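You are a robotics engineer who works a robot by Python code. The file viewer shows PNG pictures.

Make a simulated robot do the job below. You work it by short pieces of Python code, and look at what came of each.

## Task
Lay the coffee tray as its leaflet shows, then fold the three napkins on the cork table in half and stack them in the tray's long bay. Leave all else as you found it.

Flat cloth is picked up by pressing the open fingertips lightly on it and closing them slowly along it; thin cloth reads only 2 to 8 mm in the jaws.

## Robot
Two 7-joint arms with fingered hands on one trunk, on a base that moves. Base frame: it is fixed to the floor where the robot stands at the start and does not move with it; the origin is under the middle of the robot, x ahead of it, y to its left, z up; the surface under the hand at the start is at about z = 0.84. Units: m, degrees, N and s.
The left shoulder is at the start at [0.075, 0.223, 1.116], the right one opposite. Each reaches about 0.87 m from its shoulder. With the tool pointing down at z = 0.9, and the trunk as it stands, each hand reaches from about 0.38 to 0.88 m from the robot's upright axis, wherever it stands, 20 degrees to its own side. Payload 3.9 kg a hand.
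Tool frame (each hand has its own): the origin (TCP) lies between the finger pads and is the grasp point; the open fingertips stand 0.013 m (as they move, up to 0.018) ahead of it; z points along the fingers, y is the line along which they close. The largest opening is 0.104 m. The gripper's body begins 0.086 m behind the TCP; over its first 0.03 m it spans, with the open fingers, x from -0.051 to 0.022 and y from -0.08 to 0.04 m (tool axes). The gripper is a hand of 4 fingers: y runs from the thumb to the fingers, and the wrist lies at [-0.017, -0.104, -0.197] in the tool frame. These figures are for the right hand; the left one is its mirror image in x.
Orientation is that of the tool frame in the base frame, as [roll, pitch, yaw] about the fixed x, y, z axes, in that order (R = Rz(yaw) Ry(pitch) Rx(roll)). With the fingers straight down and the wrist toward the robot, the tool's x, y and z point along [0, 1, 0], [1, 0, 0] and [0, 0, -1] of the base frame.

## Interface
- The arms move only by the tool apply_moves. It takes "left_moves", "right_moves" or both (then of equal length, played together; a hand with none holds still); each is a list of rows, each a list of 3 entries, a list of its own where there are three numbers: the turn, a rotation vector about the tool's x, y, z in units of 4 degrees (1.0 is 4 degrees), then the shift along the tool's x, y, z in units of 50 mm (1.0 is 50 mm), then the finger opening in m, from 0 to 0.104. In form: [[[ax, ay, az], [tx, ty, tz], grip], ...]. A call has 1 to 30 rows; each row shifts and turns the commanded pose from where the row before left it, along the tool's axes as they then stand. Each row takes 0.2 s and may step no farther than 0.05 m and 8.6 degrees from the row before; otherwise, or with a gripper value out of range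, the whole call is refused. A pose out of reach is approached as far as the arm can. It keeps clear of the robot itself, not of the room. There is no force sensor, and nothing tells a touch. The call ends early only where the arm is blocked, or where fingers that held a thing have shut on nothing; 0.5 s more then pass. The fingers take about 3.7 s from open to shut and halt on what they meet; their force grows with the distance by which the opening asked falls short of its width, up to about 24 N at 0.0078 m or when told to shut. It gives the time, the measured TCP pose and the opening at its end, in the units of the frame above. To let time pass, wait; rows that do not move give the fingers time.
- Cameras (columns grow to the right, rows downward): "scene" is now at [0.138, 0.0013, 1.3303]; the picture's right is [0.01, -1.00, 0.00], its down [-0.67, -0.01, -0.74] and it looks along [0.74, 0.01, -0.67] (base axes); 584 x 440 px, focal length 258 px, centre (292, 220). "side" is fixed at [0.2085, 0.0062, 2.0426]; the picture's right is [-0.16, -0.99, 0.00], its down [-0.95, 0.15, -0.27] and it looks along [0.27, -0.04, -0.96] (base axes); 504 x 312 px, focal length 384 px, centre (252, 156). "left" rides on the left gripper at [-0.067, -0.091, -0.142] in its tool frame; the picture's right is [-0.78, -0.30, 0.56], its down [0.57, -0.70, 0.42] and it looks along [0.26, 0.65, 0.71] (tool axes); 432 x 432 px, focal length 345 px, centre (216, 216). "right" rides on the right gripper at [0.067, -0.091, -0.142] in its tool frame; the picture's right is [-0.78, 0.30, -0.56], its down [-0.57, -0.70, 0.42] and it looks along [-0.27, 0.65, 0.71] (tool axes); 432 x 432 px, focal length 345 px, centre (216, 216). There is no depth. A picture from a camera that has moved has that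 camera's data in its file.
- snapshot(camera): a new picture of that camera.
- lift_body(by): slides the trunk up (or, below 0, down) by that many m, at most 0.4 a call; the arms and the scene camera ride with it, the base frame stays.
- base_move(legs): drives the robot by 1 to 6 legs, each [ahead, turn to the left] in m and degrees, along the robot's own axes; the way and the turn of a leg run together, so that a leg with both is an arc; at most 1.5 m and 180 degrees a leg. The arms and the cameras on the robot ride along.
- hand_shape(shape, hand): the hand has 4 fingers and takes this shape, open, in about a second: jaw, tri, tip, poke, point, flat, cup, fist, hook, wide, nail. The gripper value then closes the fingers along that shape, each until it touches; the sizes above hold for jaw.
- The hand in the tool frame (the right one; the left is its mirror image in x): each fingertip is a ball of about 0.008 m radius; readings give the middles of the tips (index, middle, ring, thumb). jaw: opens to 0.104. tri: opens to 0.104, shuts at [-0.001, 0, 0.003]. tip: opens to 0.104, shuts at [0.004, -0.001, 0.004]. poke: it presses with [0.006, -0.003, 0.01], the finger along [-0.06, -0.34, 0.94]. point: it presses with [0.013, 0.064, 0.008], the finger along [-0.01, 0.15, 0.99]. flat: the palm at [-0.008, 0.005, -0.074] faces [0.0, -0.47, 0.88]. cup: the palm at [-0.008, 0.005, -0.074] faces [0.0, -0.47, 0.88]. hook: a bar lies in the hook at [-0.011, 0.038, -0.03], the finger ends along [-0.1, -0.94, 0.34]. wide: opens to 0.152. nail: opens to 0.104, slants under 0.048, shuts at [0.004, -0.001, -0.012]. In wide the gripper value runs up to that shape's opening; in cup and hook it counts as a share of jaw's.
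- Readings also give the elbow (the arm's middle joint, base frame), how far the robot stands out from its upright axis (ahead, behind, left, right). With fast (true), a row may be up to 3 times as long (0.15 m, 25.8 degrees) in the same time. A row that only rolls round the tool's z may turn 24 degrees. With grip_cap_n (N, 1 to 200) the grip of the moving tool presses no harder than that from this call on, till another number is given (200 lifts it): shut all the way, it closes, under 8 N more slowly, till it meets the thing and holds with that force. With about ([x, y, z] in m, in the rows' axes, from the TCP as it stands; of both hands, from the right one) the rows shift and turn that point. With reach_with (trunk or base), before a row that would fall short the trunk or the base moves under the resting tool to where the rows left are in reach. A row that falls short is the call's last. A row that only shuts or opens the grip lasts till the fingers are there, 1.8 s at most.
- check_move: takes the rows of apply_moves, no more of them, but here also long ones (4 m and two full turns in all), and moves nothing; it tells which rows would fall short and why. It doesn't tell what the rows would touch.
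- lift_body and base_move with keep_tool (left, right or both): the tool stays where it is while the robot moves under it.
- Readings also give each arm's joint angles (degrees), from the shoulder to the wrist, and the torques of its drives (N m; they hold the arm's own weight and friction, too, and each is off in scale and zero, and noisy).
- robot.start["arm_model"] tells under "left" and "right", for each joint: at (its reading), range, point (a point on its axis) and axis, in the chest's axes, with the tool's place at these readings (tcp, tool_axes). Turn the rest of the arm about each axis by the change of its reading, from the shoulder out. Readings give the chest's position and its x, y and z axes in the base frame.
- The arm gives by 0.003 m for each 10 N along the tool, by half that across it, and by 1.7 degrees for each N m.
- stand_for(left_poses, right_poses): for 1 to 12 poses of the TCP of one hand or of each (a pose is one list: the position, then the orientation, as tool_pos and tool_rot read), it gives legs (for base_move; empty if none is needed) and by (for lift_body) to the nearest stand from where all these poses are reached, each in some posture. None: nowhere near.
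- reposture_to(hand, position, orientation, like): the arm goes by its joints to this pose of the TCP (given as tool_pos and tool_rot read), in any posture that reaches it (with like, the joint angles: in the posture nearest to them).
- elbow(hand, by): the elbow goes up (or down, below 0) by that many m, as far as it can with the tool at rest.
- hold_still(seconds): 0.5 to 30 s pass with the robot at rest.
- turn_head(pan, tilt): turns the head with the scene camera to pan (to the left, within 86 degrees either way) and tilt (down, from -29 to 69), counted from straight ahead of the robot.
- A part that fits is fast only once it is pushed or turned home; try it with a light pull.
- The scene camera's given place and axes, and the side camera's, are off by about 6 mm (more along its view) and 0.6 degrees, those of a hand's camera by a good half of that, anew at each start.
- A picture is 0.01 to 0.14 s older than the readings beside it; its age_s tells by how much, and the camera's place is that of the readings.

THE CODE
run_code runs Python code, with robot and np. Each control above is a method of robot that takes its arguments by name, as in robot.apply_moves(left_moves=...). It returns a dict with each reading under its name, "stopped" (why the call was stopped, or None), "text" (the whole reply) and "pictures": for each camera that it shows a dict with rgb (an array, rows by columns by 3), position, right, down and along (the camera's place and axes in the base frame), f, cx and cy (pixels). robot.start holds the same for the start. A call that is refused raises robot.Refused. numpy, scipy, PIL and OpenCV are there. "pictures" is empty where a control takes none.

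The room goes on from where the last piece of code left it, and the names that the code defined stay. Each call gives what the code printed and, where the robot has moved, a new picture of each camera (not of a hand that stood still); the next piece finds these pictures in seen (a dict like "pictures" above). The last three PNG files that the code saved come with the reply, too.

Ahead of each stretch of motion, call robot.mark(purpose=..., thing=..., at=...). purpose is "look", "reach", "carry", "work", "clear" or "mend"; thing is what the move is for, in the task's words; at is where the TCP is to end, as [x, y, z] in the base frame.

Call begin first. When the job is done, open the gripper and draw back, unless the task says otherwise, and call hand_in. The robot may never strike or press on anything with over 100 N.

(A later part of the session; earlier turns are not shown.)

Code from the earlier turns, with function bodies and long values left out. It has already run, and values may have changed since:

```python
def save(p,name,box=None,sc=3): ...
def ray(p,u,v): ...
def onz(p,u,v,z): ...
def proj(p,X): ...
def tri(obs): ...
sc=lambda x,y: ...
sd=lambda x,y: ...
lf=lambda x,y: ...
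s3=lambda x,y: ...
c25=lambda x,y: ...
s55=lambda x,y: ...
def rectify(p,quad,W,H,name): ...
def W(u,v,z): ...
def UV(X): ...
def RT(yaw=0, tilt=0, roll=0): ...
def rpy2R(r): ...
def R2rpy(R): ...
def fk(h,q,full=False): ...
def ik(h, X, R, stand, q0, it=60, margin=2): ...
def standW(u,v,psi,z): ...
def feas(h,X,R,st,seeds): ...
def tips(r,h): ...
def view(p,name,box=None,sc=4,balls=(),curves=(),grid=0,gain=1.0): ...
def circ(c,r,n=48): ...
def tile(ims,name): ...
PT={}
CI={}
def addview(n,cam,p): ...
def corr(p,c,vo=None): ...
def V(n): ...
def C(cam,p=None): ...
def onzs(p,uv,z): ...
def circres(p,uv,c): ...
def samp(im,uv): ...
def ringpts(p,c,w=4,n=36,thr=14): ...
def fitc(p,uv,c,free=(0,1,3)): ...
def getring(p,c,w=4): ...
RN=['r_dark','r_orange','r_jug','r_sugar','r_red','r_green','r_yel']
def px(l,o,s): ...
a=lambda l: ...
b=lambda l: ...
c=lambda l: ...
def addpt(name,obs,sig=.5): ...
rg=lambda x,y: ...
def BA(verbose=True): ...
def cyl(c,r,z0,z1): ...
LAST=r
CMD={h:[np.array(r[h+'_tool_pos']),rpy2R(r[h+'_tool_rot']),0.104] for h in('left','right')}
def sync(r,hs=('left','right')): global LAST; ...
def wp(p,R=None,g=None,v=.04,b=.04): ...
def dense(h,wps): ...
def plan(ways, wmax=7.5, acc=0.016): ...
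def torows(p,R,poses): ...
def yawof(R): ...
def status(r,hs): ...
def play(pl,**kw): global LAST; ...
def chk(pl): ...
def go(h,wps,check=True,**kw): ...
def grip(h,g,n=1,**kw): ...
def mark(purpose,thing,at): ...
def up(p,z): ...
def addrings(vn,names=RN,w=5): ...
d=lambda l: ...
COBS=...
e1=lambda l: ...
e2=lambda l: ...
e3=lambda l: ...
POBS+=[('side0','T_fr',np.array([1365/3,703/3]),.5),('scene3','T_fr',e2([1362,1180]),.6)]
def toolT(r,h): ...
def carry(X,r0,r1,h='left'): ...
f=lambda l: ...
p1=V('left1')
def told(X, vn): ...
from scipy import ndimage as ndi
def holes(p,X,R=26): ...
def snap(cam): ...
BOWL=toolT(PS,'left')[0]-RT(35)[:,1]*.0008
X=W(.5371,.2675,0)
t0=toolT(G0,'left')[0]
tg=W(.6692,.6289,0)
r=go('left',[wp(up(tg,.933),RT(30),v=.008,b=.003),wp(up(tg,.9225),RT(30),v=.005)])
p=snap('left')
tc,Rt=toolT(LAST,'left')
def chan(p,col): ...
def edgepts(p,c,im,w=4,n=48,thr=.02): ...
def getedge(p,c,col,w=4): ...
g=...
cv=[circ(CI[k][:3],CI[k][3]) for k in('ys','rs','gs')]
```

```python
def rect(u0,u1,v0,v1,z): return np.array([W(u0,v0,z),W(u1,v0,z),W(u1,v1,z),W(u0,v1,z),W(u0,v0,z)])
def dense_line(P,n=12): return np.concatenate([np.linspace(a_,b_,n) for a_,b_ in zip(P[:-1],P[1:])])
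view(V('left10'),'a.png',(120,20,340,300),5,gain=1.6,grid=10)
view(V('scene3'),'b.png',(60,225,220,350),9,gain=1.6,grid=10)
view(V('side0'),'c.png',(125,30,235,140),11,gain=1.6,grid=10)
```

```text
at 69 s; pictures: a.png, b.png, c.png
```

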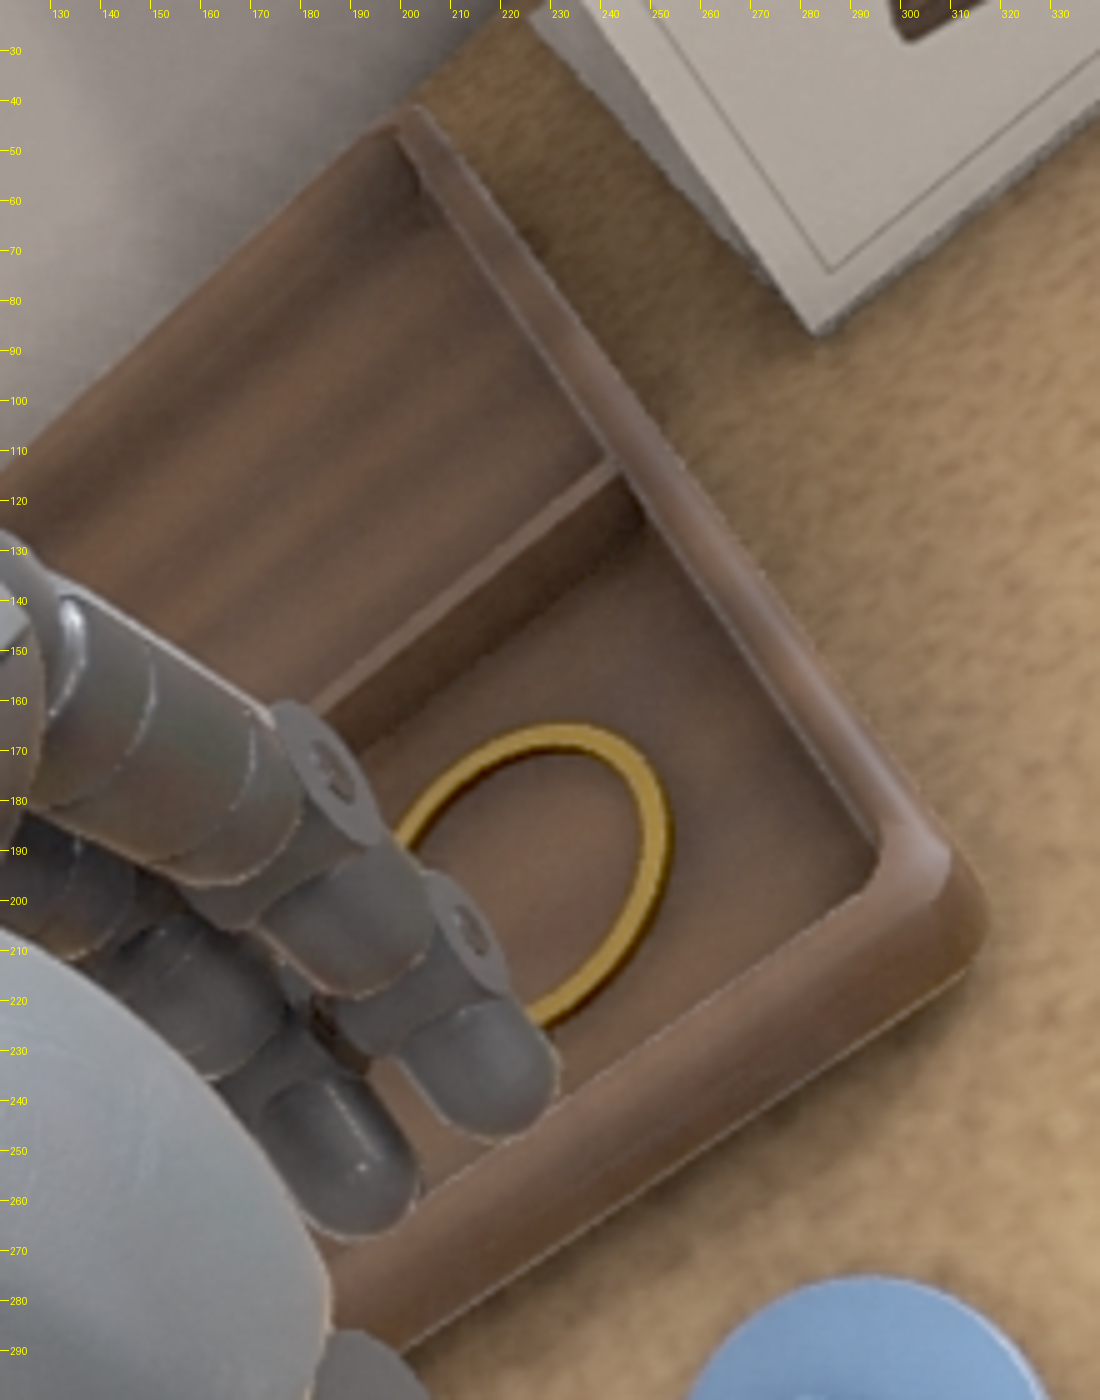

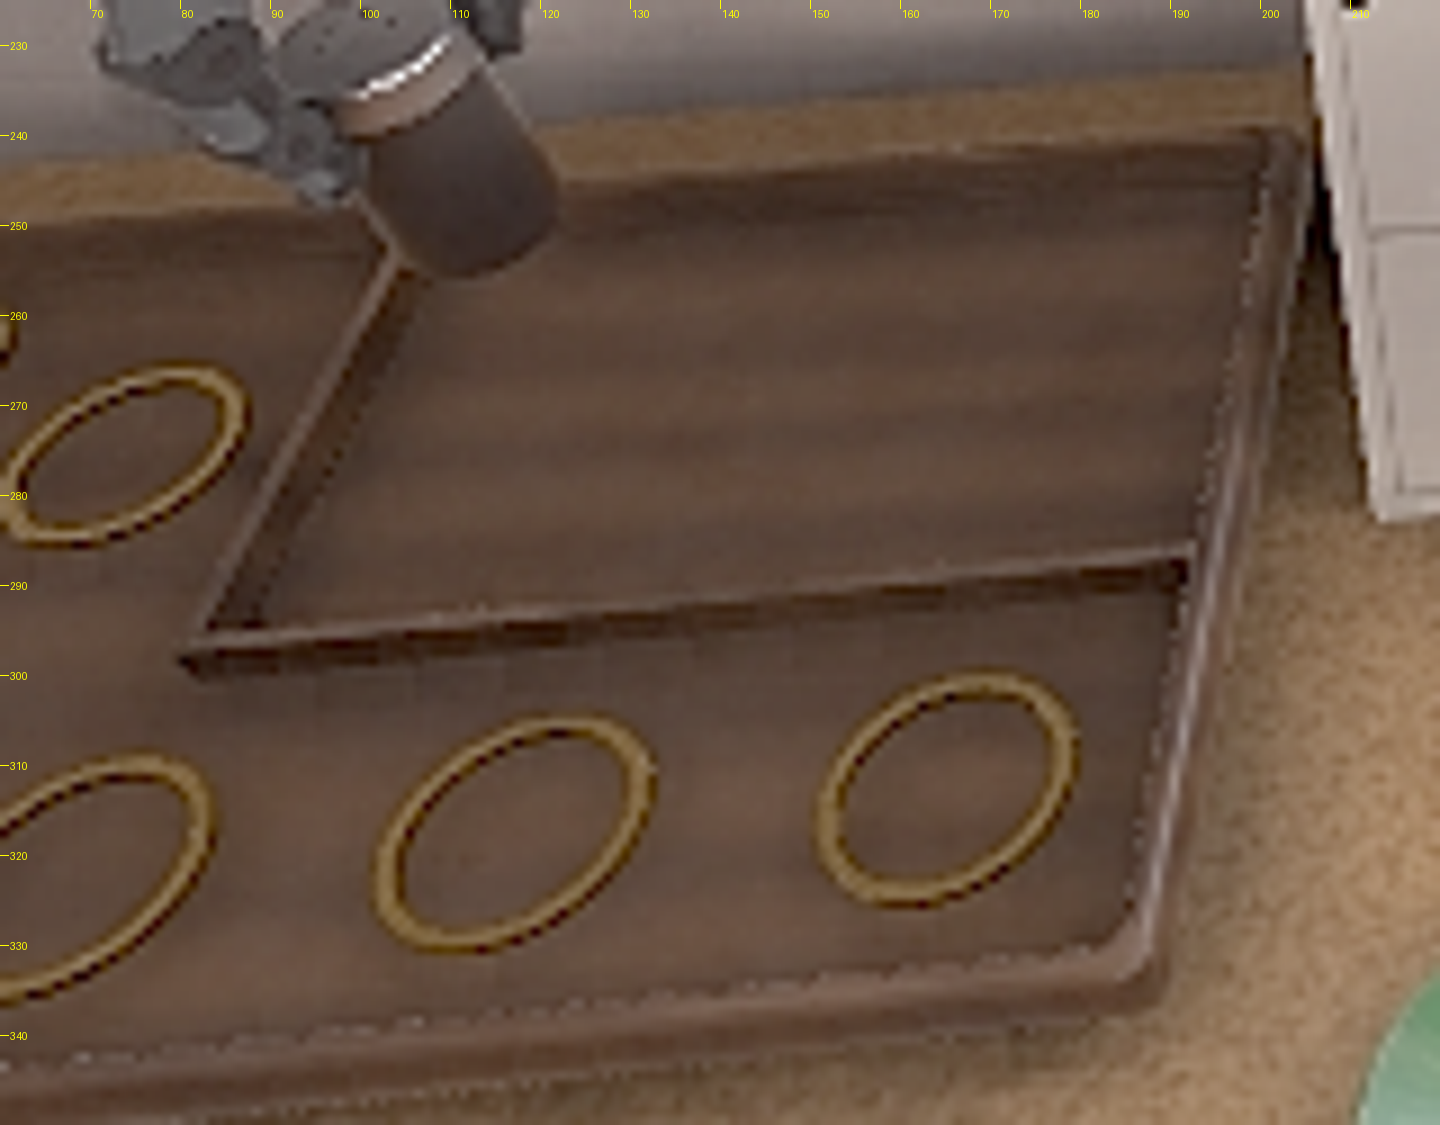

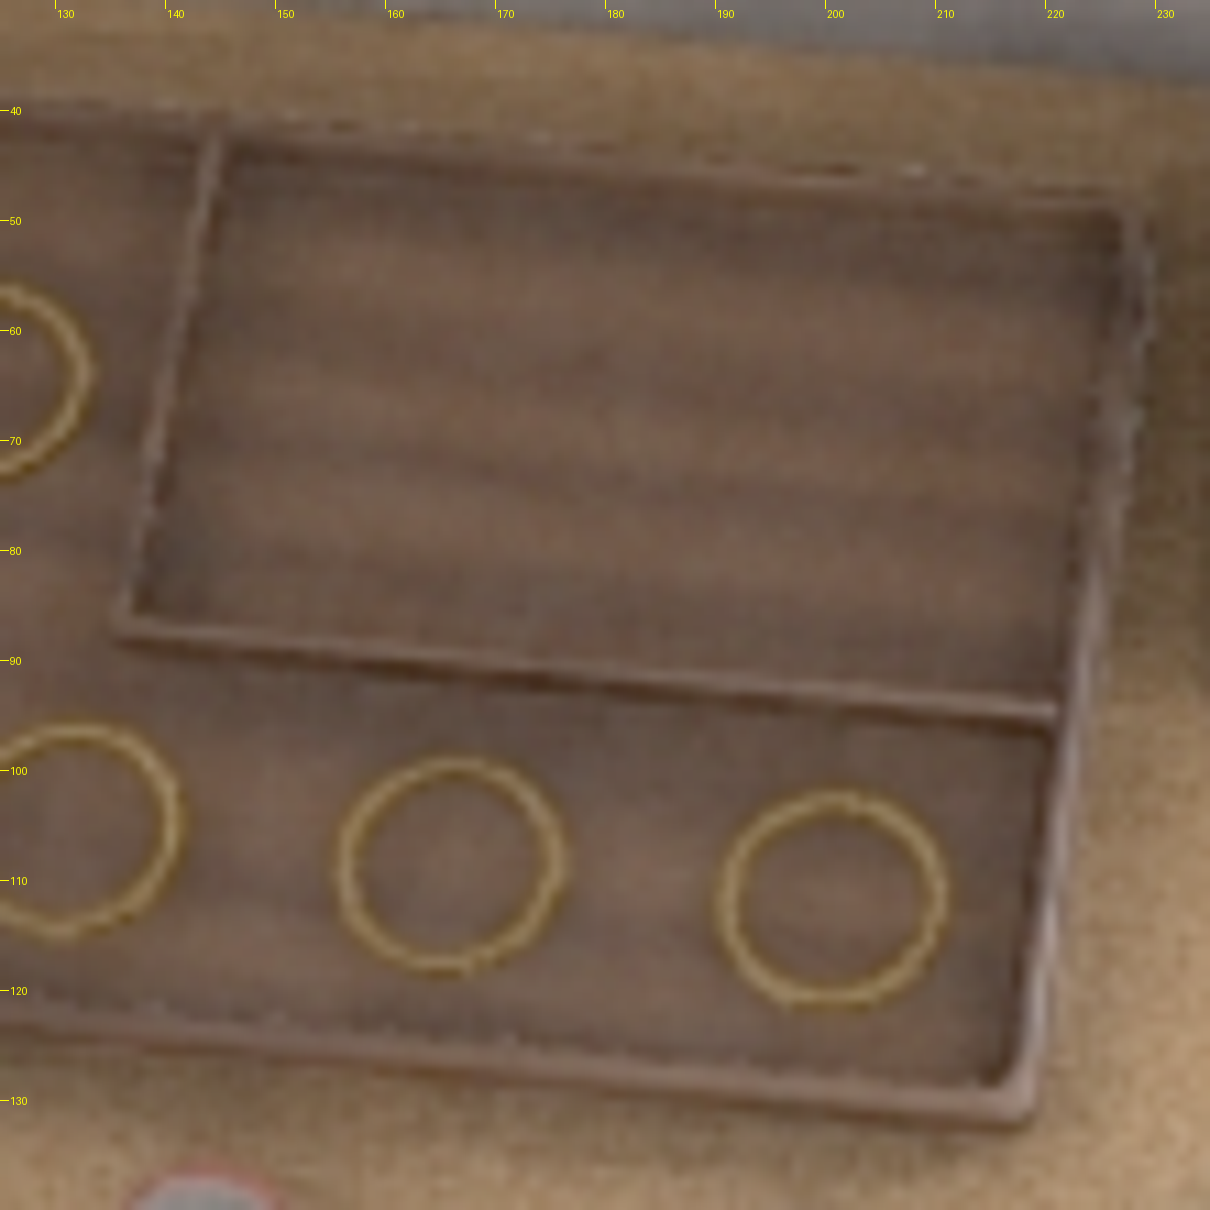

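```python
A_=lambda x,y:(V('left10'),120+x/5,20+y/5);B_=lambda x,y:(V('scene3'),60+x/9,225+y/9);C_=lambda x,y:(V('side0'),125+x/11,30+y/11)
for n,o in {'inner front right':[A_(884,872),B_(1120,940),C_(1012,1088)],'divider right end':[A_(616,463),B_(1193,550),C_(1062,712)],'inner back right':[A_(393,137),B_(1265,142),C_(1120,210)],'divider corner':[B_(190,643),C_(124,628),(V('left1'),*d([464,86])[0])]}.items():
    X,e=tri(o);print(n,UV(X),e)
print('divider foot',UV(onz(*A_(645,520),.857)),UV(onz(*A_(400,725),.857)))
print('divider far end',UV(onz(*C_(215,135),.871)))
print('front outer foot',UV(onz(*A_(420,1338),.846)),UV(onz(*A_(940,1000),.846)))
print('front inner top',UV(onz(*A_(600,1075),.873)),UV(onz(*B_(300,1032),.873)))
```

```text
inner front right [0.611  0.2162 0.8671] [[1.8, -1.1], [0.1, 0.2], [-0.5, -0.2]]
divider right end [0.7301 0.2151 0.8704] [[0.6, -0.6], [0.3, -0.1], [-0.4, 0.0]]
inner back right [0.9028 0.2171 0.8672] [[-1.1, 0.3], [0.7, -0.2], [-0.2, 0.3]]
divider corner [0.7312 0.5016 0.8698] [[-0.1, 0.1], [-0.1, -0.2], [0.6, -0.1]]
divider foot [0.7267 0.2183 0.857 ] [0.7248 0.2849 0.857 ]
divider far end [0.9006 0.5026 0.871 ]
front outer foot [0.6014 0.3332 0.846 ] [0.599  0.2232 0.846 ]
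front inner top [0.6063 0.2727 0.873 ] [0.6081 0.4177 0.873 ]
at 69 s; pictures: none, as the robot has not moved
```

```python
here=CMD['left'][0].copy();ys=CI['ys'][:3].copy()
mark('clear','sugar bowl lid',up(here,.97))
r=grip('left',.034)
mark('reach','yellow saucer',up(ys,.86))
r=go('left',[wp(up(here,.975),RT(30),.04,v=.025,b=.025),wp(up(ys+W(.03,.03,0),.975),RT(25),.10,b=.03),wp(up(ys,.94),RT(25),.104,v=.025)])
r=robot.hand_shape(shape='wide',hand='left');print(r['left_width'],r['left_fingertips']);CMD['left'][2]=.152
r=go('left',[wp(up(ys,.895),RT(25),.118,v=.01)]);print(r['left_fingertips'])
```

```text
left uv [0.6689 0.6286 0.9232] err mm [-0.3 -0.3  0.7] yaw 30.0 rot err 0.4 w 0.0353 elbow [0.2628 0.4281 1.091 ] q [21.1, 45.5, 13.2, 61.7, 26.4, -61.8, 16.8]
stopped None t 70.6 chest [0.0147 0.0307 1.2609]
left uv [0.4248 0.3649 0.9427] err mm [ 1.3 -1.2  2.7] yaw 25.3 rot err 0.4 w 0.1033 elbow [-0.0008  0.3608  1.019 ] q [-30.0, 21.9, 3.1, 142.9, 0.9, -82.8, 38.8]
stopped None t 73.8 chest [0.0148 0.0308 1.2609]
0.1514 [[-0.0152, 0.0819, -0.0135], [0.0113, 0.083, -0.0117], [0.035, 0.0732, -0.0115], [0.0001, -0.0836, -0.0141]]
left uv [0.4239 0.3654 0.8972] err mm [ 0.5 -0.7  2.2] yaw 25.3 rot err 0.5 w 0.1233 elbow [-0.0165  0.3496  1.02  ] q [-32.6, 19.9, 0.2, 137.1, -2.8, -74.4, 39.4]
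stopped None t 76.2 chest [0.015  0.0309 1.2608]
[[-0.0131, 0.0668, -0.0015], [0.0108, 0.0664, 0.0002], [0.0356, 0.0673, -0.0042], [-0.0004, -0.0728, -0.0038]]
at 76 s; pictures: scene, left, side
```

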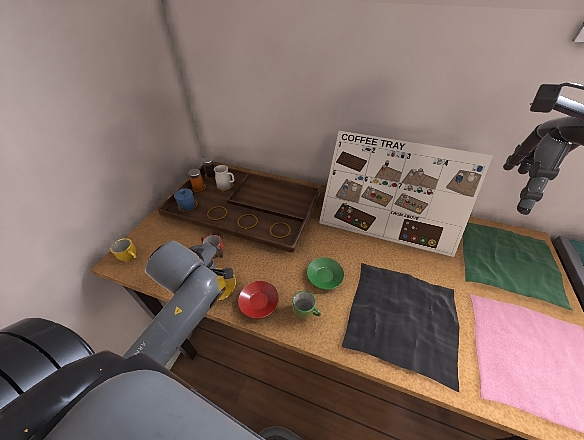

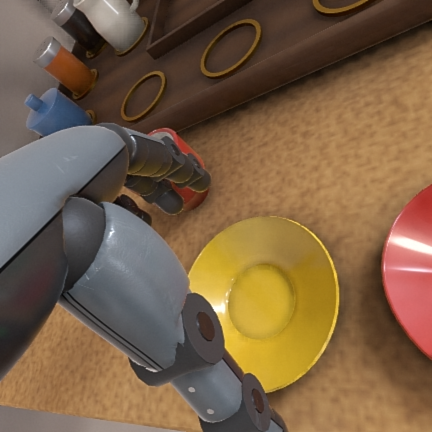

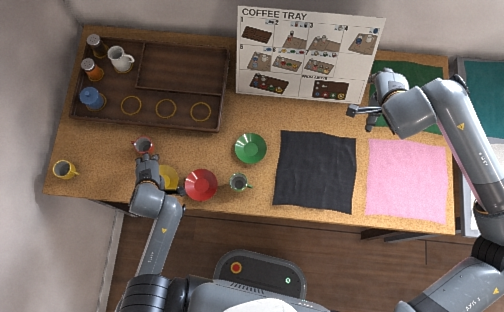

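```python
sync(LAST,['left'])
addview('left12','left',seen['left']);L12=LAST;p=V('left12')
addrings('left12',['r_red','r_green'],w=6)
view(p,'a.png',(120,100,432,432),4,[(t_,.008) for t_ in tips(LAST,'left')],[circ(ys,.0513),circ(CI['rs'][:3],.0513),circ(CI['rc'][:3],.027)],gain=1.2,grid=20)
view(p,'b.png',(0,0,200,160),6,gain=1.5)
```

```text
left12 r_red 36 [-4.5 -3.5] 0.23
left12 r_green 36 [-3.1 -1.2] 0.18
at 76 s; pictures: a.png, b.png
```

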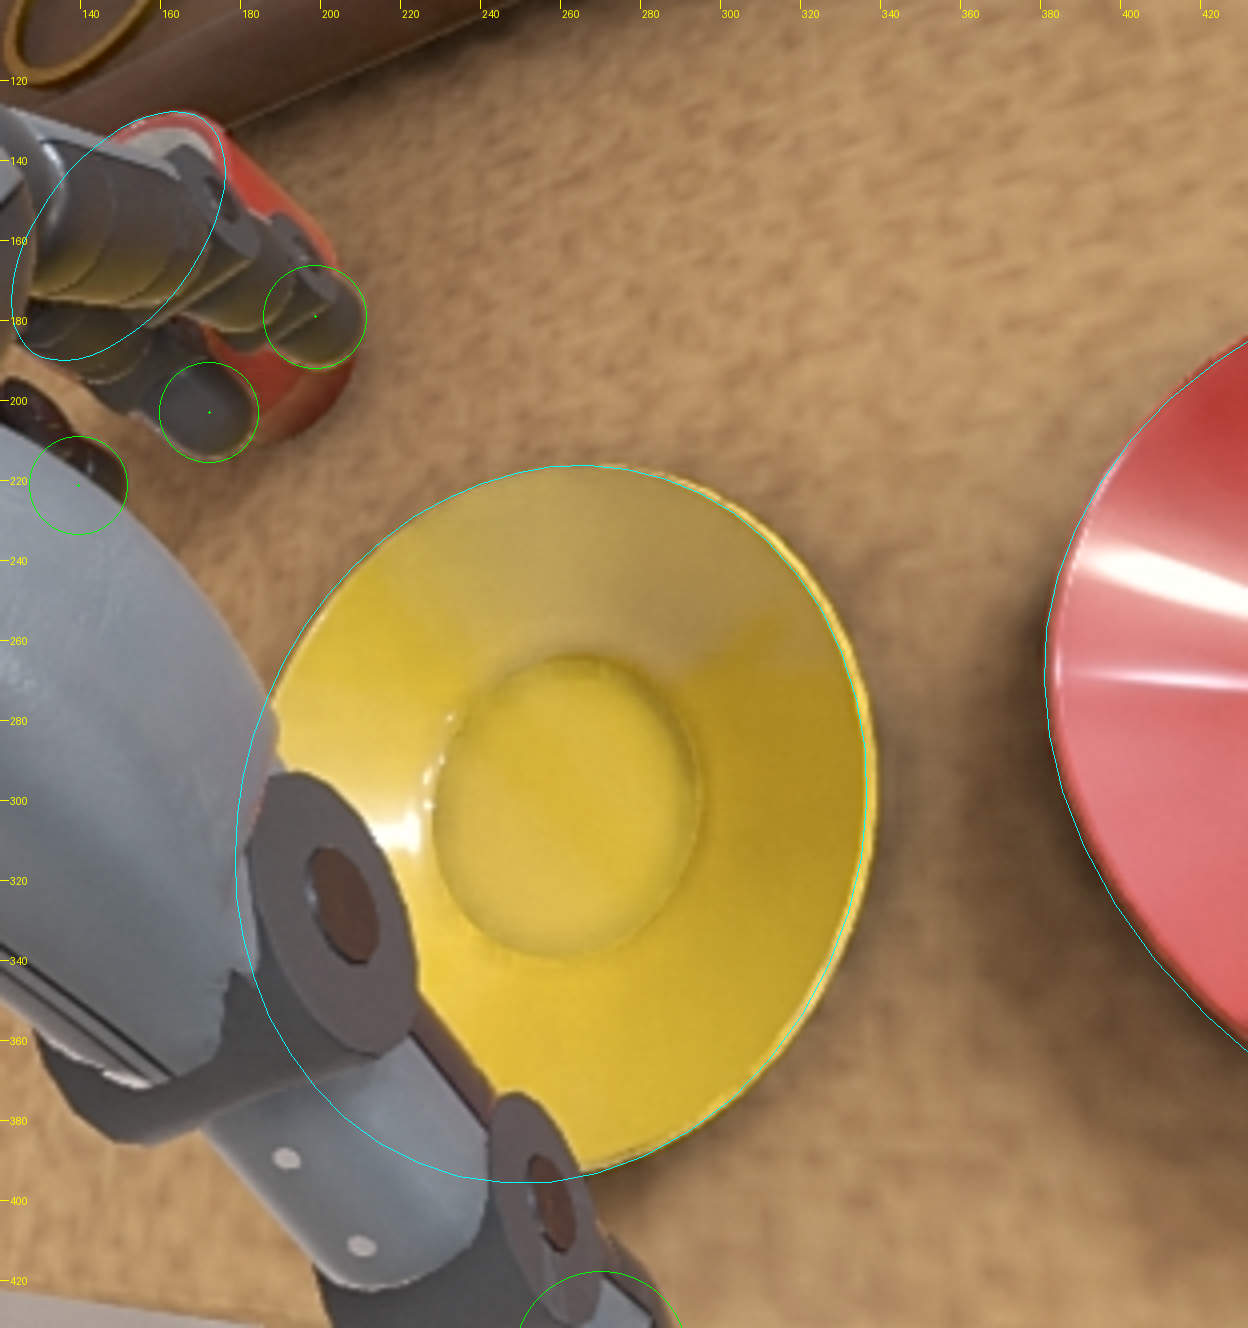

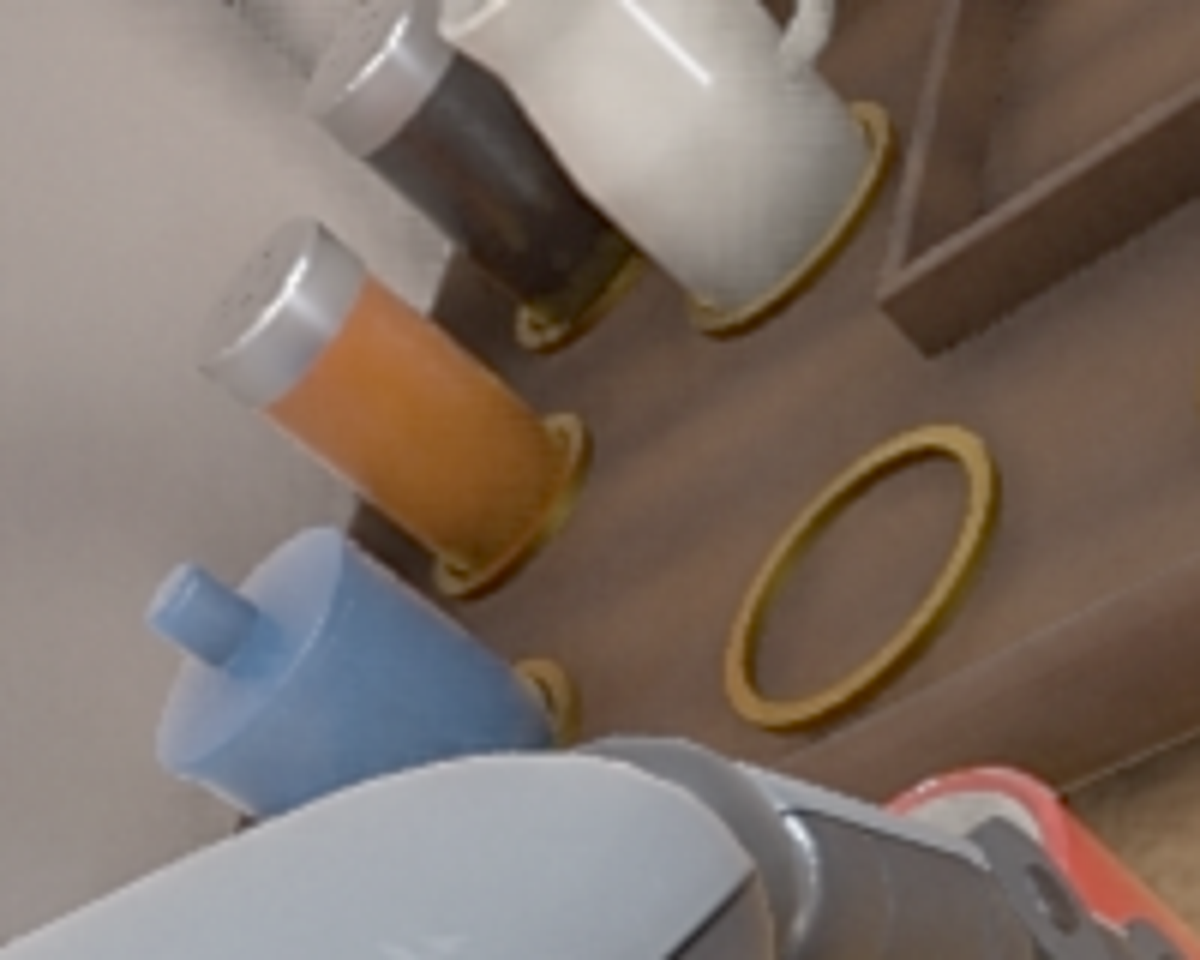

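```python
uv=px([(275,708),(340,590),(430,510),(520,472),(610,463),(700,484),(790,555),(850,660),(877,780),(862,910),(805,1020),(720,1115),(640,1160),(585,1173)],(120,100),4)
for z in(.860,.862,.864): c1,e=fitc(p,uv,np.r_[ys[:2],z,.0513]);print(z,UV(c1[:3]),c1[3],e)
COBS.append(('left12','ys',uv,.5))
c1,e=fitc(p,uv,np.r_[ys[:2],.862,.0513]);X=c1[:3]
r=go('left',[wp(up(X,.8615),RT(25),.116,v=.012)]);print(r['left_fingertips'])
r=grip('left',0.085,1,grip_cap_n=9);G0=r;print(r['left_fingertips'])
p0=snap('left');t0=toolT(G0,'left')[0]
view(p0,'a.png',(120,150,380,432),4,[(t_,.008) for t_ in tips(LAST,'left')],[circ(up(t0,.862),.0513)],gain=1.2,grid=20)
```

```text
0.86 [0.4246 0.3662 0.86  ] 0.05187699519387523 0.555747896391629
0.862 [0.424  0.3651 0.862 ] 0.051295133959494636 0.5557479009208606
0.864 [0.4234 0.364  0.864 ] 0.05071327274636532 0.5557478981071672
left uv [0.4248 0.3641 0.8609] err mm [ 0.8 -1.  -0.6] yaw 24.8 rot err 0.2 w 0.1157 elbow [-0.0227  0.3419  1.0199] q [-33.8, 18.4, -1.8, 131.8, -5.6, -67.4, 40.0]
stopped None t 77.5 chest [0.015  0.0308 1.2608]
[[-0.0131, 0.0647, 0.0006], [0.0113, 0.0654, 0.0002], [0.0346, 0.0658, -0.003], [0.0004, -0.0663, -0.0022]]
left uv [0.4242 0.3634 0.8622] err mm [ 0.2 -1.7  0.7] yaw 24.9 rot err 0.1 w 0.0958 elbow [-0.0227  0.3419  1.0199] q [-33.8, 18.4, -1.8, 132.0, -5.5, -67.7, 40.0]
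stopped None t 78.8 chest [0.0146 0.0306 1.2609]
[[-0.0116, 0.052, 0.003], [0.0105, 0.0543, 0.0041], [0.0342, 0.047, 0.0008], [0.0006, -0.0584, 0.0021]]
at 79 s; pictures: scene, left, side, a.png
```

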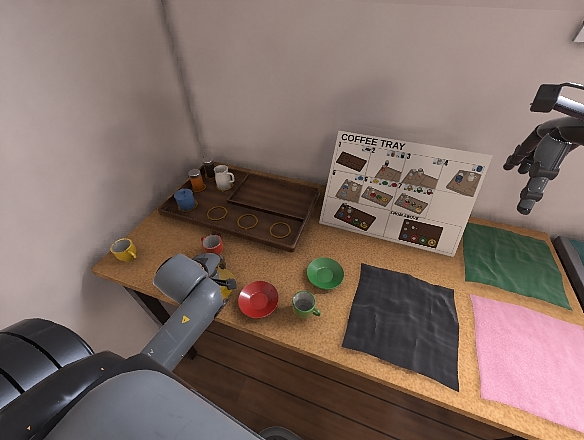

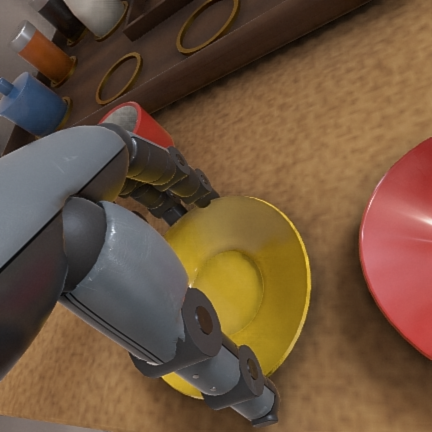

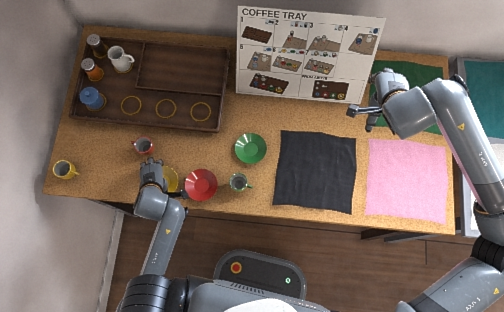

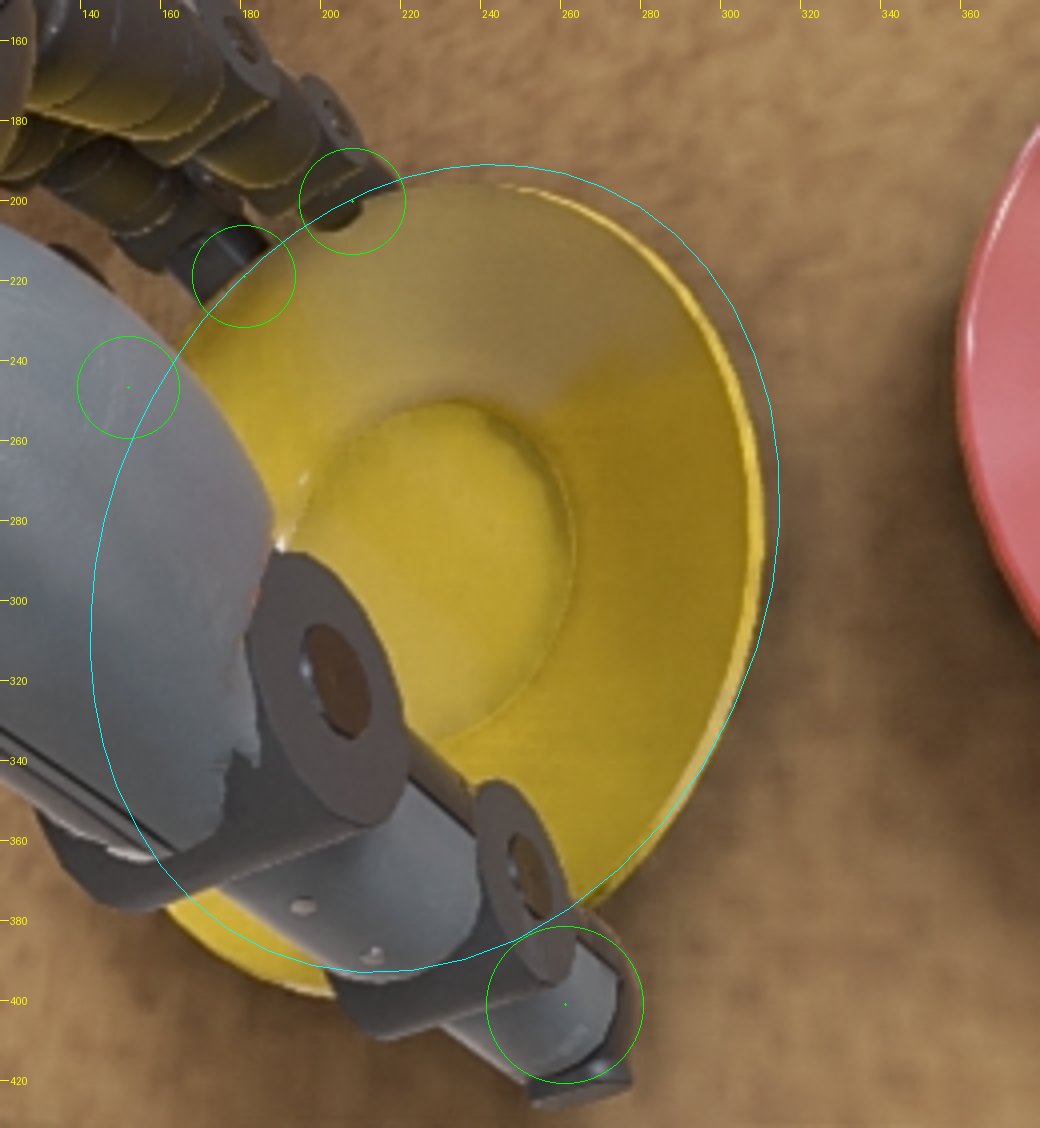

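```python
ry=CI['r_yel'][:3]
mark('carry','yellow saucer',up(ry,.874))
r=go('left',[wp(up(X,.90),RT(25),v=.012)]);print(r['left_fingertips'])
p1=snap('left')
dif=np.abs(p1['rgb'][260:330,240:300].astype(float)/p1['rgb'][260:330,240:300].sum(2,keepdims=True)-p0['rgb'][260:330,240:300].astype(float)/p0['rgb'][260:330,240:300].sum(2,keepdims=True)).mean();print(dif)
if abs(r['left_width']-G0['left_width'])<.003 and dif<.03:
    r=go('left',[wp(up(X+W(.03,-.02,0),.925),RT(30),v=.03,b=.02),wp(up(ry,.925),RT(52),v=.035,b=.02),wp(up(ry,.90),RT(52),v=.012)]);print(r['left_fingertips'])
p=snap('left');tc,Rt=toolT(LAST,'left')
view(p,'a.png',(120,150,380,432),4,[(t_,.008) for t_ in tips(LAST,'left')],[circ(tc,.0513),circ(ry,.0316)],gain=1.4,grid=20)
```

```text
time_s: 79.8
left_tool_pos: [0.5036, 0.2429, 0.8917]
left_tool_rot: [179.9, 0.1, 99.9]
left_width: 0.0857
left_shape: wide
left_fingertips: [[-0.0104, 0.0494, 0.004], [0.011, 0.0507, 0.0045], [0.0341, 0.05, -0.0002], [0.0001, -0.0489, 0.0041]]
left_joint angles: [-33.2, 19.3, -0.2, 136.4, -3.5, -72.6, 39.0]
left_joint torques: [0.89, 3.31, 4.14, 6.88, -1.21, 0.49, -0.02]
left_elbow: [0.071, 0.34, 1.0211]
right_tool_pos: [0.5177, -0.3255, 1.222]
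right_tool_rot: [179.8, -0.6, 67.8]
right_width: 0.1037
right_shape: jaw
right_fingertips: [[0.0119, 0.0593, 0.0033], [-0.0108, 0.0604, 0.0043], [-0.035, 0.0603, 0.0007], [-0.0002, -0.0602, 0.0009]]
right_joint angles: [72.3, 62.4, -38.8, 97.0, -113.4, 90.2, -136.4]
right_joint torques: [13.04, 9.01, 7.15, -1.01, 0.31, -0.46, -0.11]
right_elbow: [0.1449, -0.4729, 1.2891]
left joints allow a turn about the tool's z of: [250.0, -80.0]
trunk travel left (down, up): [-0.714, 0.226]
robot x, y, heading: [0.0207, 0.0274, -22.2]
stands out: [0.67, 0.24, 0.46, 0.49]
chest position: [0.0222, 0.0259, 1.2608]
chest axes: [[0.9248, -0.3805, -0.0001], [0.3805, 0.9248, 0.0001], [0.0, -0.0001, 1.0]]
head pan, tilt: [27.0, 44.9]
stopped in row 4 (left hand): the held thing left the tool; the commanded pose is now the measured one
left uv [0.4242 0.3642 0.8917] err mm [ 0.2 -0.9 -8.3] yaw 24.8 rot err 0.2 w 0.0857 elbow [-0.0188  0.3468  1.0211] q [-33.2, 19.3, -0.2, 136.4, -3.5, -72.6, 39.0]
stopped stopped in row 4 (left hand): the held thing left the tool; the commanded pose is now the measured one t 79.8 chest [0.0148 0.0307 1.2608]
Traceback (most recent call last):
  File "code48", line 4, in <module>
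    r=go('left',[wp(up(X,.90),RT(25),v=.012)]);print(r['left_fingertips'])
  File "code14", line 75, in go
    return play(pl,**kw)
  File "code14", line 64, in play
    print(r['text']);status(r,hs);sync(r,hs);raise RuntimeError('move fell short')
                                             ^^^^^^^^^^^^^^^^^^^^^^^^^^^^^^^^^^^^^
RuntimeError: move fell short
at 80 s; pictures: scene, left, side
```

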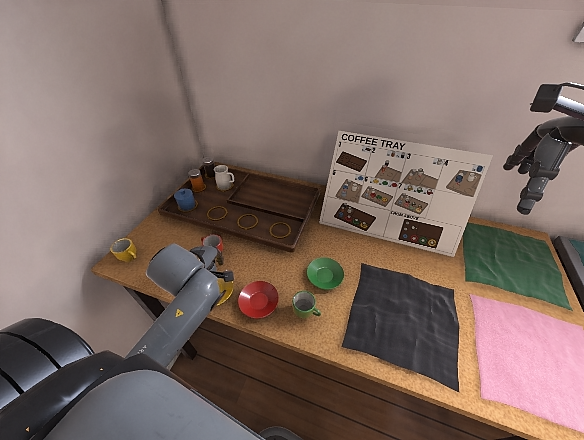

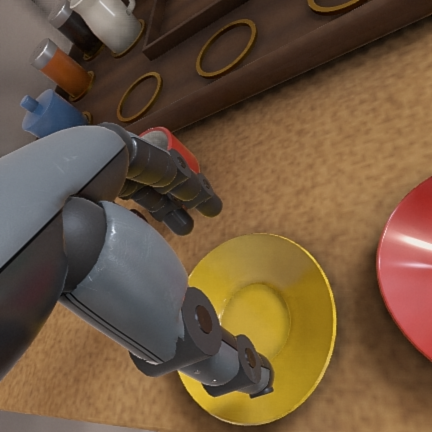

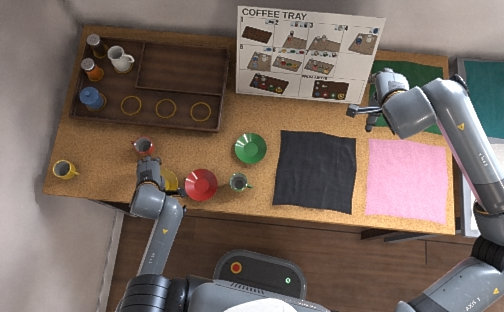

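```python
p=C('left')
def satur(p):
    a=p['rgb'].astype(float);return a
view(p,'a.png',(160,210,360,432),5,[],[circ(up(W(.416,.362,0),.862),.0513)],gain=1.2,grid=20)
g=getedge(p,np.r_[W(.416,.362,.862),.0513],'y',6);print(UV(g[1][:3]),g[1][3],g[2],len(g[0]))
print([ (k,UV(PT[k])) for k in PT if k.startswith('T_')])
```

```text
[0.411  0.3649 0.862 ] 0.051537583572005684 1.1479491302263451 30
[('T_fl', array([0.3512, 0.7377, 0.8453])), ('T_br', array([ 0.9617, -0.5526,  0.8453])), ('T_fr', array([ 0.3482, -0.5481,  0.8452]))]
at 80 s; pictures: a.png
```

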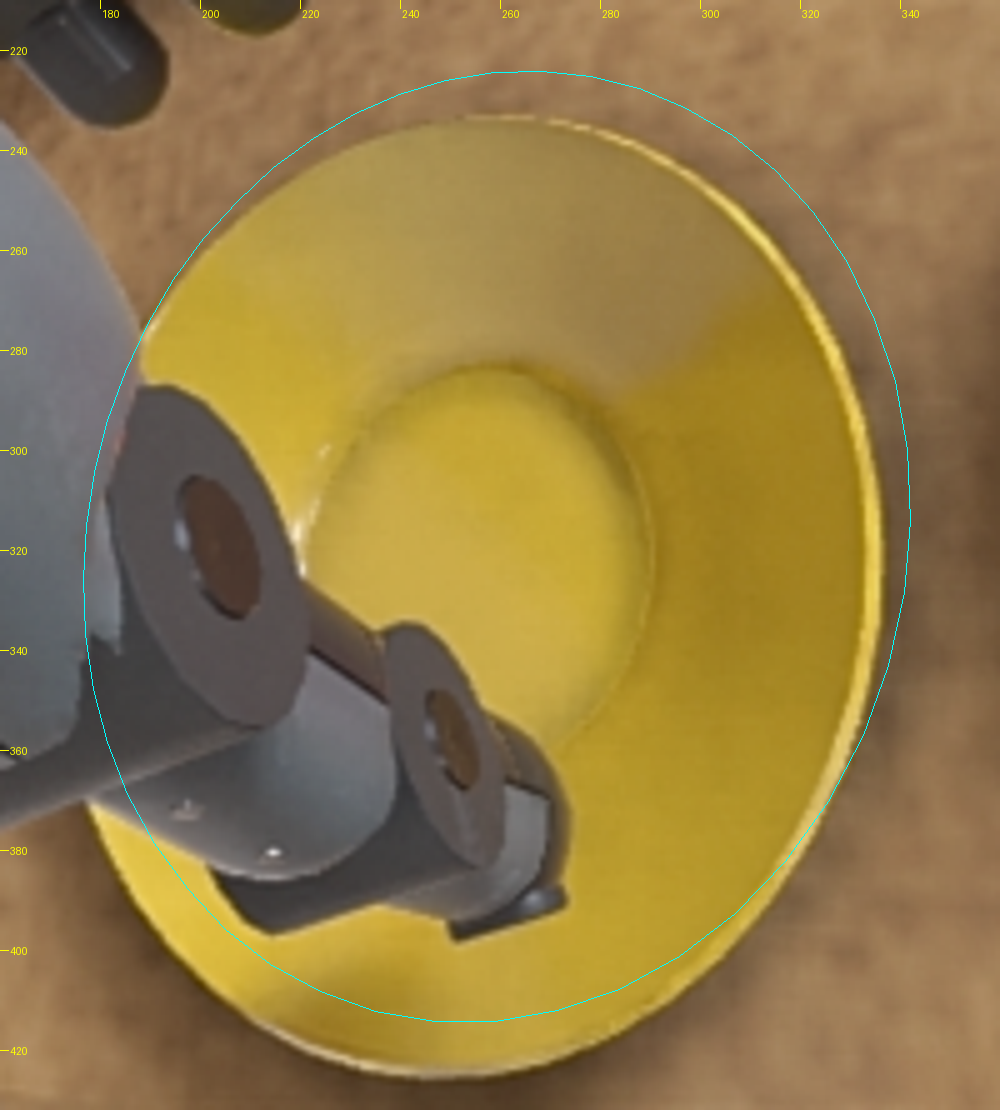

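```python
uv=px([(150,330),(260,195),(360,138),(490,114),(620,133),(740,205),(830,330),(878,480),(878,640),(828,810),(730,955),(600,1045),(470,1078),(330,1058),(220,1000),(130,900)],(160,210),5)
c1,e=fitc(p,uv,np.r_[W(.411,.365,.862),.0513]);print(UV(c1[:3]),c1[3],e)
Rg=RT(25,1.0);X=c1[:3]-Rg[:,0]*.0015+Rg[:,1]*.0015
mark('mend','yellow saucer',up(X,.8575))
r=go('left',[wp(up(X,.888),Rg,.12,v=.006,b=.002),wp(up(X,.8575),Rg,.118,v=.008)]);print(r['left_fingertips'],r['left_joint torques'])
r=grip('left',0.06,1,grip_cap_n=12);G0=r;print(r['left_fingertips'],r['left_joint torques'])
p0=snap('left');t0=toolT(G0,'left')[0]
view(p0,'a.png',(120,150,380,432),4,[(t_,.008) for t_ in tips(LAST,'left')],[circ(up(t0,.862),.0513)],gain=1.2,grid=20)
```

```text
[0.4111 0.3652 0.862 ] 0.05141140110454141 0.4419785529218068
left uv [0.4134 0.3636 0.8574] err mm [ 0.3 -0.8 -0.1] yaw 24.8 rot err 0.3 w 0.113 elbow [-0.0372  0.3346  1.0261] q [-36.7, 17.0, -2.3, 132.7, -7.3, -64.8, 39.9]
stopped None t 81.4 chest [0.015  0.0309 1.2608]
[[-0.0131, 0.065, 0.0006], [0.0103, 0.0675, 0.0004], [0.0354, 0.0654, -0.0037], [0.0001, -0.0663, -0.0018]] [-0.32, 1.78, 4.2, 7.01, -1.32, 0.52, 0.05]
left uv [0.4133 0.3639 0.8579] err mm [ 0.2 -0.5  0.4] yaw 24.9 rot err 0.3 w 0.0949 elbow [-0.0372  0.3346  1.0261] q [-36.7, 17.1, -2.2, 132.8, -7.3, -64.9, 39.8]
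stopped None t 82.9 chest [0.015  0.0309 1.2609]
[[-0.0117, 0.0516, 0.0042], [0.0114, 0.0512, 0.0041], [0.0345, 0.0472, 0.0015], [0.0006, -0.0583, 0.0013]] [0.15, 2.57, 4.15, 6.86, -0.99, 0.26, -0.07]
at 83 s; pictures: scene, left, side, a.png
```

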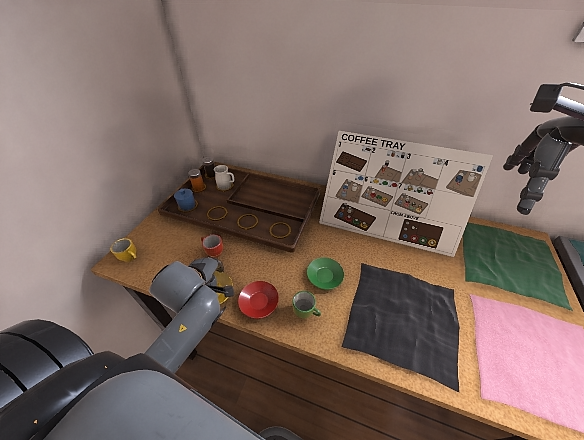

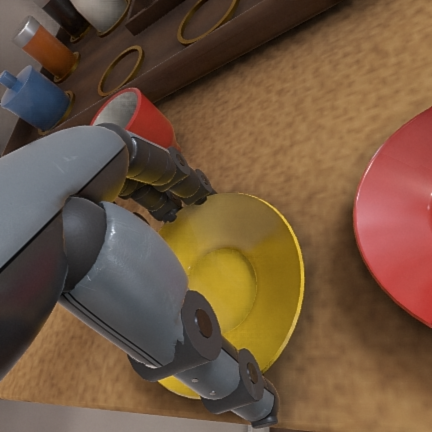

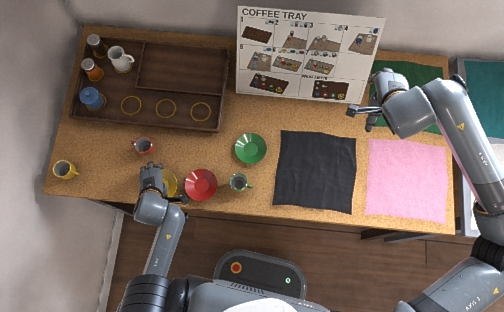

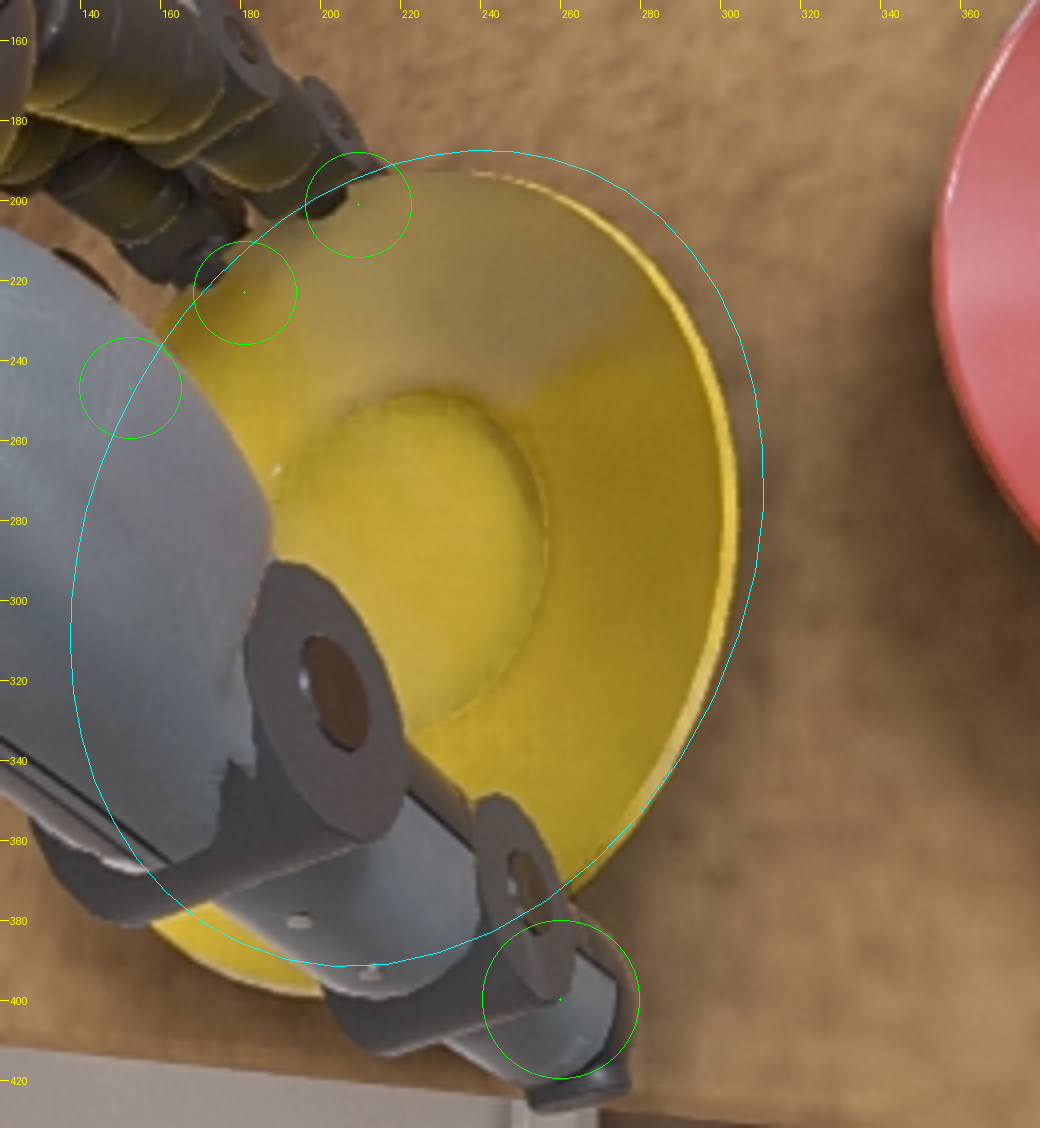

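```python
mark('carry','yellow saucer',up(ry,.871))
r=go('left',[wp(up(X,.885),Rg,v=.008)]);print(r['left_fingertips'])
p1=snap('left')
def chroma(p,b): a=p['rgb'][b[1]:b[3],b[0]:b[2]].astype(float)+5;return a/a.sum(2,keepdims=True)
dif=np.abs(chroma(p1,(240,185,320,330))-chroma(p0,(240,185,320,330))).mean();print(dif)
if abs(r['left_width']-G0['left_width'])<.003 and dif<.02:
    r=go('left',[wp(up(X+W(.03,-.02,0),.925),RT(30,1),v=.025,b=.02),wp(up(ry,.925),RT(52,1),v=.03,b=.02),wp(up(ry,.90),RT(52,1),v=.012)]);print(r['left_fingertips'])
p=snap('left');tc,Rt=toolT(LAST,'left')
view(p,'a.png',(120,150,380,432),4,[(t_,.008) for t_ in tips(LAST,'left')],[circ(tc+[0,0,.004],.0513),circ(ry,.0316)],gain=1.4,grid=20)
```

```text
time_s: 83.9
left_tool_pos: [0.4926, 0.2459, 0.885]
left_tool_rot: [179.1, 0.2, 99.9]
left_width: 0.0729
left_shape: wide
left_fingertips: [[-0.0104, 0.032, 0.0043], [0.0113, 0.0399, 0.0047], [0.0331, 0.0391, 0.0008], [-0.001, -0.0348, 0.0059]]
left_joint angles: [-36.3, 17.9, -0.9, 137.0, -5.4, -69.3, 38.9]
left_joint torques: [0.28, 2.61, 4.4, 7.07, -1.21, 0.39, -0.06]
left_elbow: [0.0531, 0.3368, 1.026]
right_tool_pos: [0.5177, -0.3256, 1.222]
right_tool_rot: [179.8, -0.6, 67.8]
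right_width: 0.1037
right_shape: jaw
right_fingertips: [[0.0119, 0.0593, 0.0033], [-0.0108, 0.0604, 0.0043], [-0.035, 0.0603, 0.0007], [-0.0002, -0.0602, 0.0009]]
right_joint angles: [72.3, 62.4, -38.8, 97.0, -113.4, 90.2, -136.4]
right_joint torques: [13.11, 9.08, 7.24, -0.78, 0.3, -0.48, -0.1]
right_elbow: [0.1449, -0.4729, 1.2891]
left joints allow a turn about the tool's z of: [260.0, -90.0]
trunk travel left (down, up): [-0.714, 0.226]
robot x, y, heading: [0.0207, 0.0274, -22.2]
stands out: [0.67, 0.24, 0.45, 0.49]
chest position: [0.0222, 0.0259, 1.2608]
chest axes: [[0.9248, -0.3806, -0.0001], [0.3806, 0.9248, 0.0001], [0.0001, -0.0001, 1.0]]
head pan, tilt: [27.0, 44.9]
stopped in row 4 (left hand): the held thing left the tool; the commanded pose is now the measured one
left uv [0.4128 0.3643 0.885 ] err mm [-0.3 -0.2  0. ] yaw 24.8 rot err 0.3 w 0.0729 elbow [-0.0353  0.3391  1.026 ] q [-36.3, 17.9, -0.9, 137.0, -5.4, -69.3, 38.9]
stopped stopped in row 4 (left hand): the held thing left the tool; the commanded pose is now the measured one t 83.9 chest [0.0148 0.0307 1.2608]
Traceback (most recent call last):
  File "code51", line 3, in <module>
    r=go('left',[wp(up(X,.885),Rg,v=.008)]);print(r['left_fingertips'])
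  File "code14", line 75, in go
    return play(pl,**kw)
  File "code14", line 64, in play
    print(r['text']);status(r,hs);sync(r,hs);raise RuntimeError('move fell short')
                                             ^^^^^^^^^^^^^^^^^^^^^^^^^^^^^^^^^^^^^
RuntimeError: move fell short
at 84 s; pictures: scene, left, side
```

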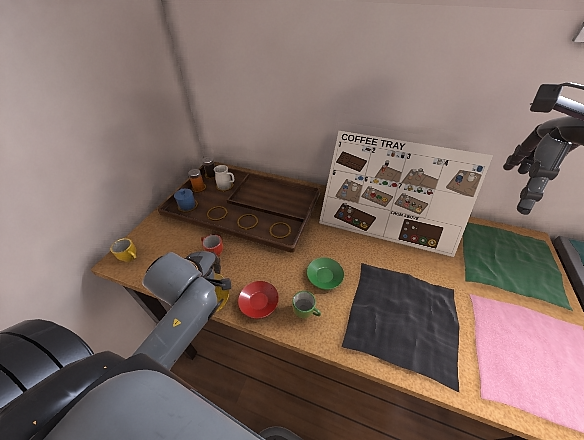

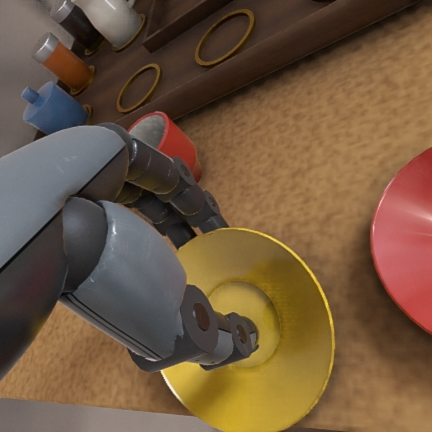

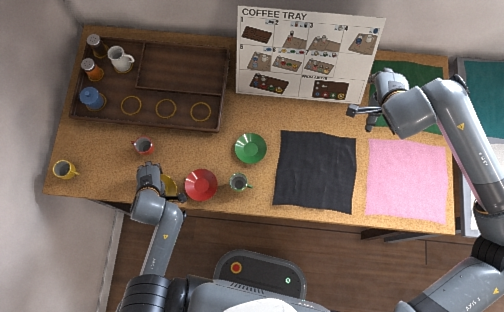

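```python
pT=C('left');LT=LAST
view(pT,'a.png',(140,190,360,432),5,[(t_,.008) for t_ in tips(LAST,'left')],gain=1.2,grid=20)
def intool(p,r,u,v,x):
    tc,Rt=toolT(r,'left');o,dd=ray(p,u,v);o=Rt.T@(o-tc);dd=Rt.T@dd;return o+dd*(x-o[0])/dd[0]
for n,(u,v) in {'thumb dist':(120+530/4,150+885/4),'thumb mid':(120+338/4,150+695/4)}.items(): print(n,intool(p0,G0,u,v,-.010))
for n,(u,v) in {'index dist':(120+340/4,150+120/4),'index mid':(120+243/4,150+42/4)}.items(): print(n,intool(p0,G0,u,v,-.021))
view(C('scene'),'b.png',(150,230,290,330),9,[(t_,.008) for t_ in tips(LAST,'left')],gain=1.2)
```

```text
thumb dist [-0.01   -0.0532 -0.019 ]
thumb mid [-0.01   -0.0389 -0.0423]
index dist [-0.021   0.049  -0.0141]
index mid [-0.021   0.0479 -0.0359]
at 84 s; pictures: a.png, b.png
```

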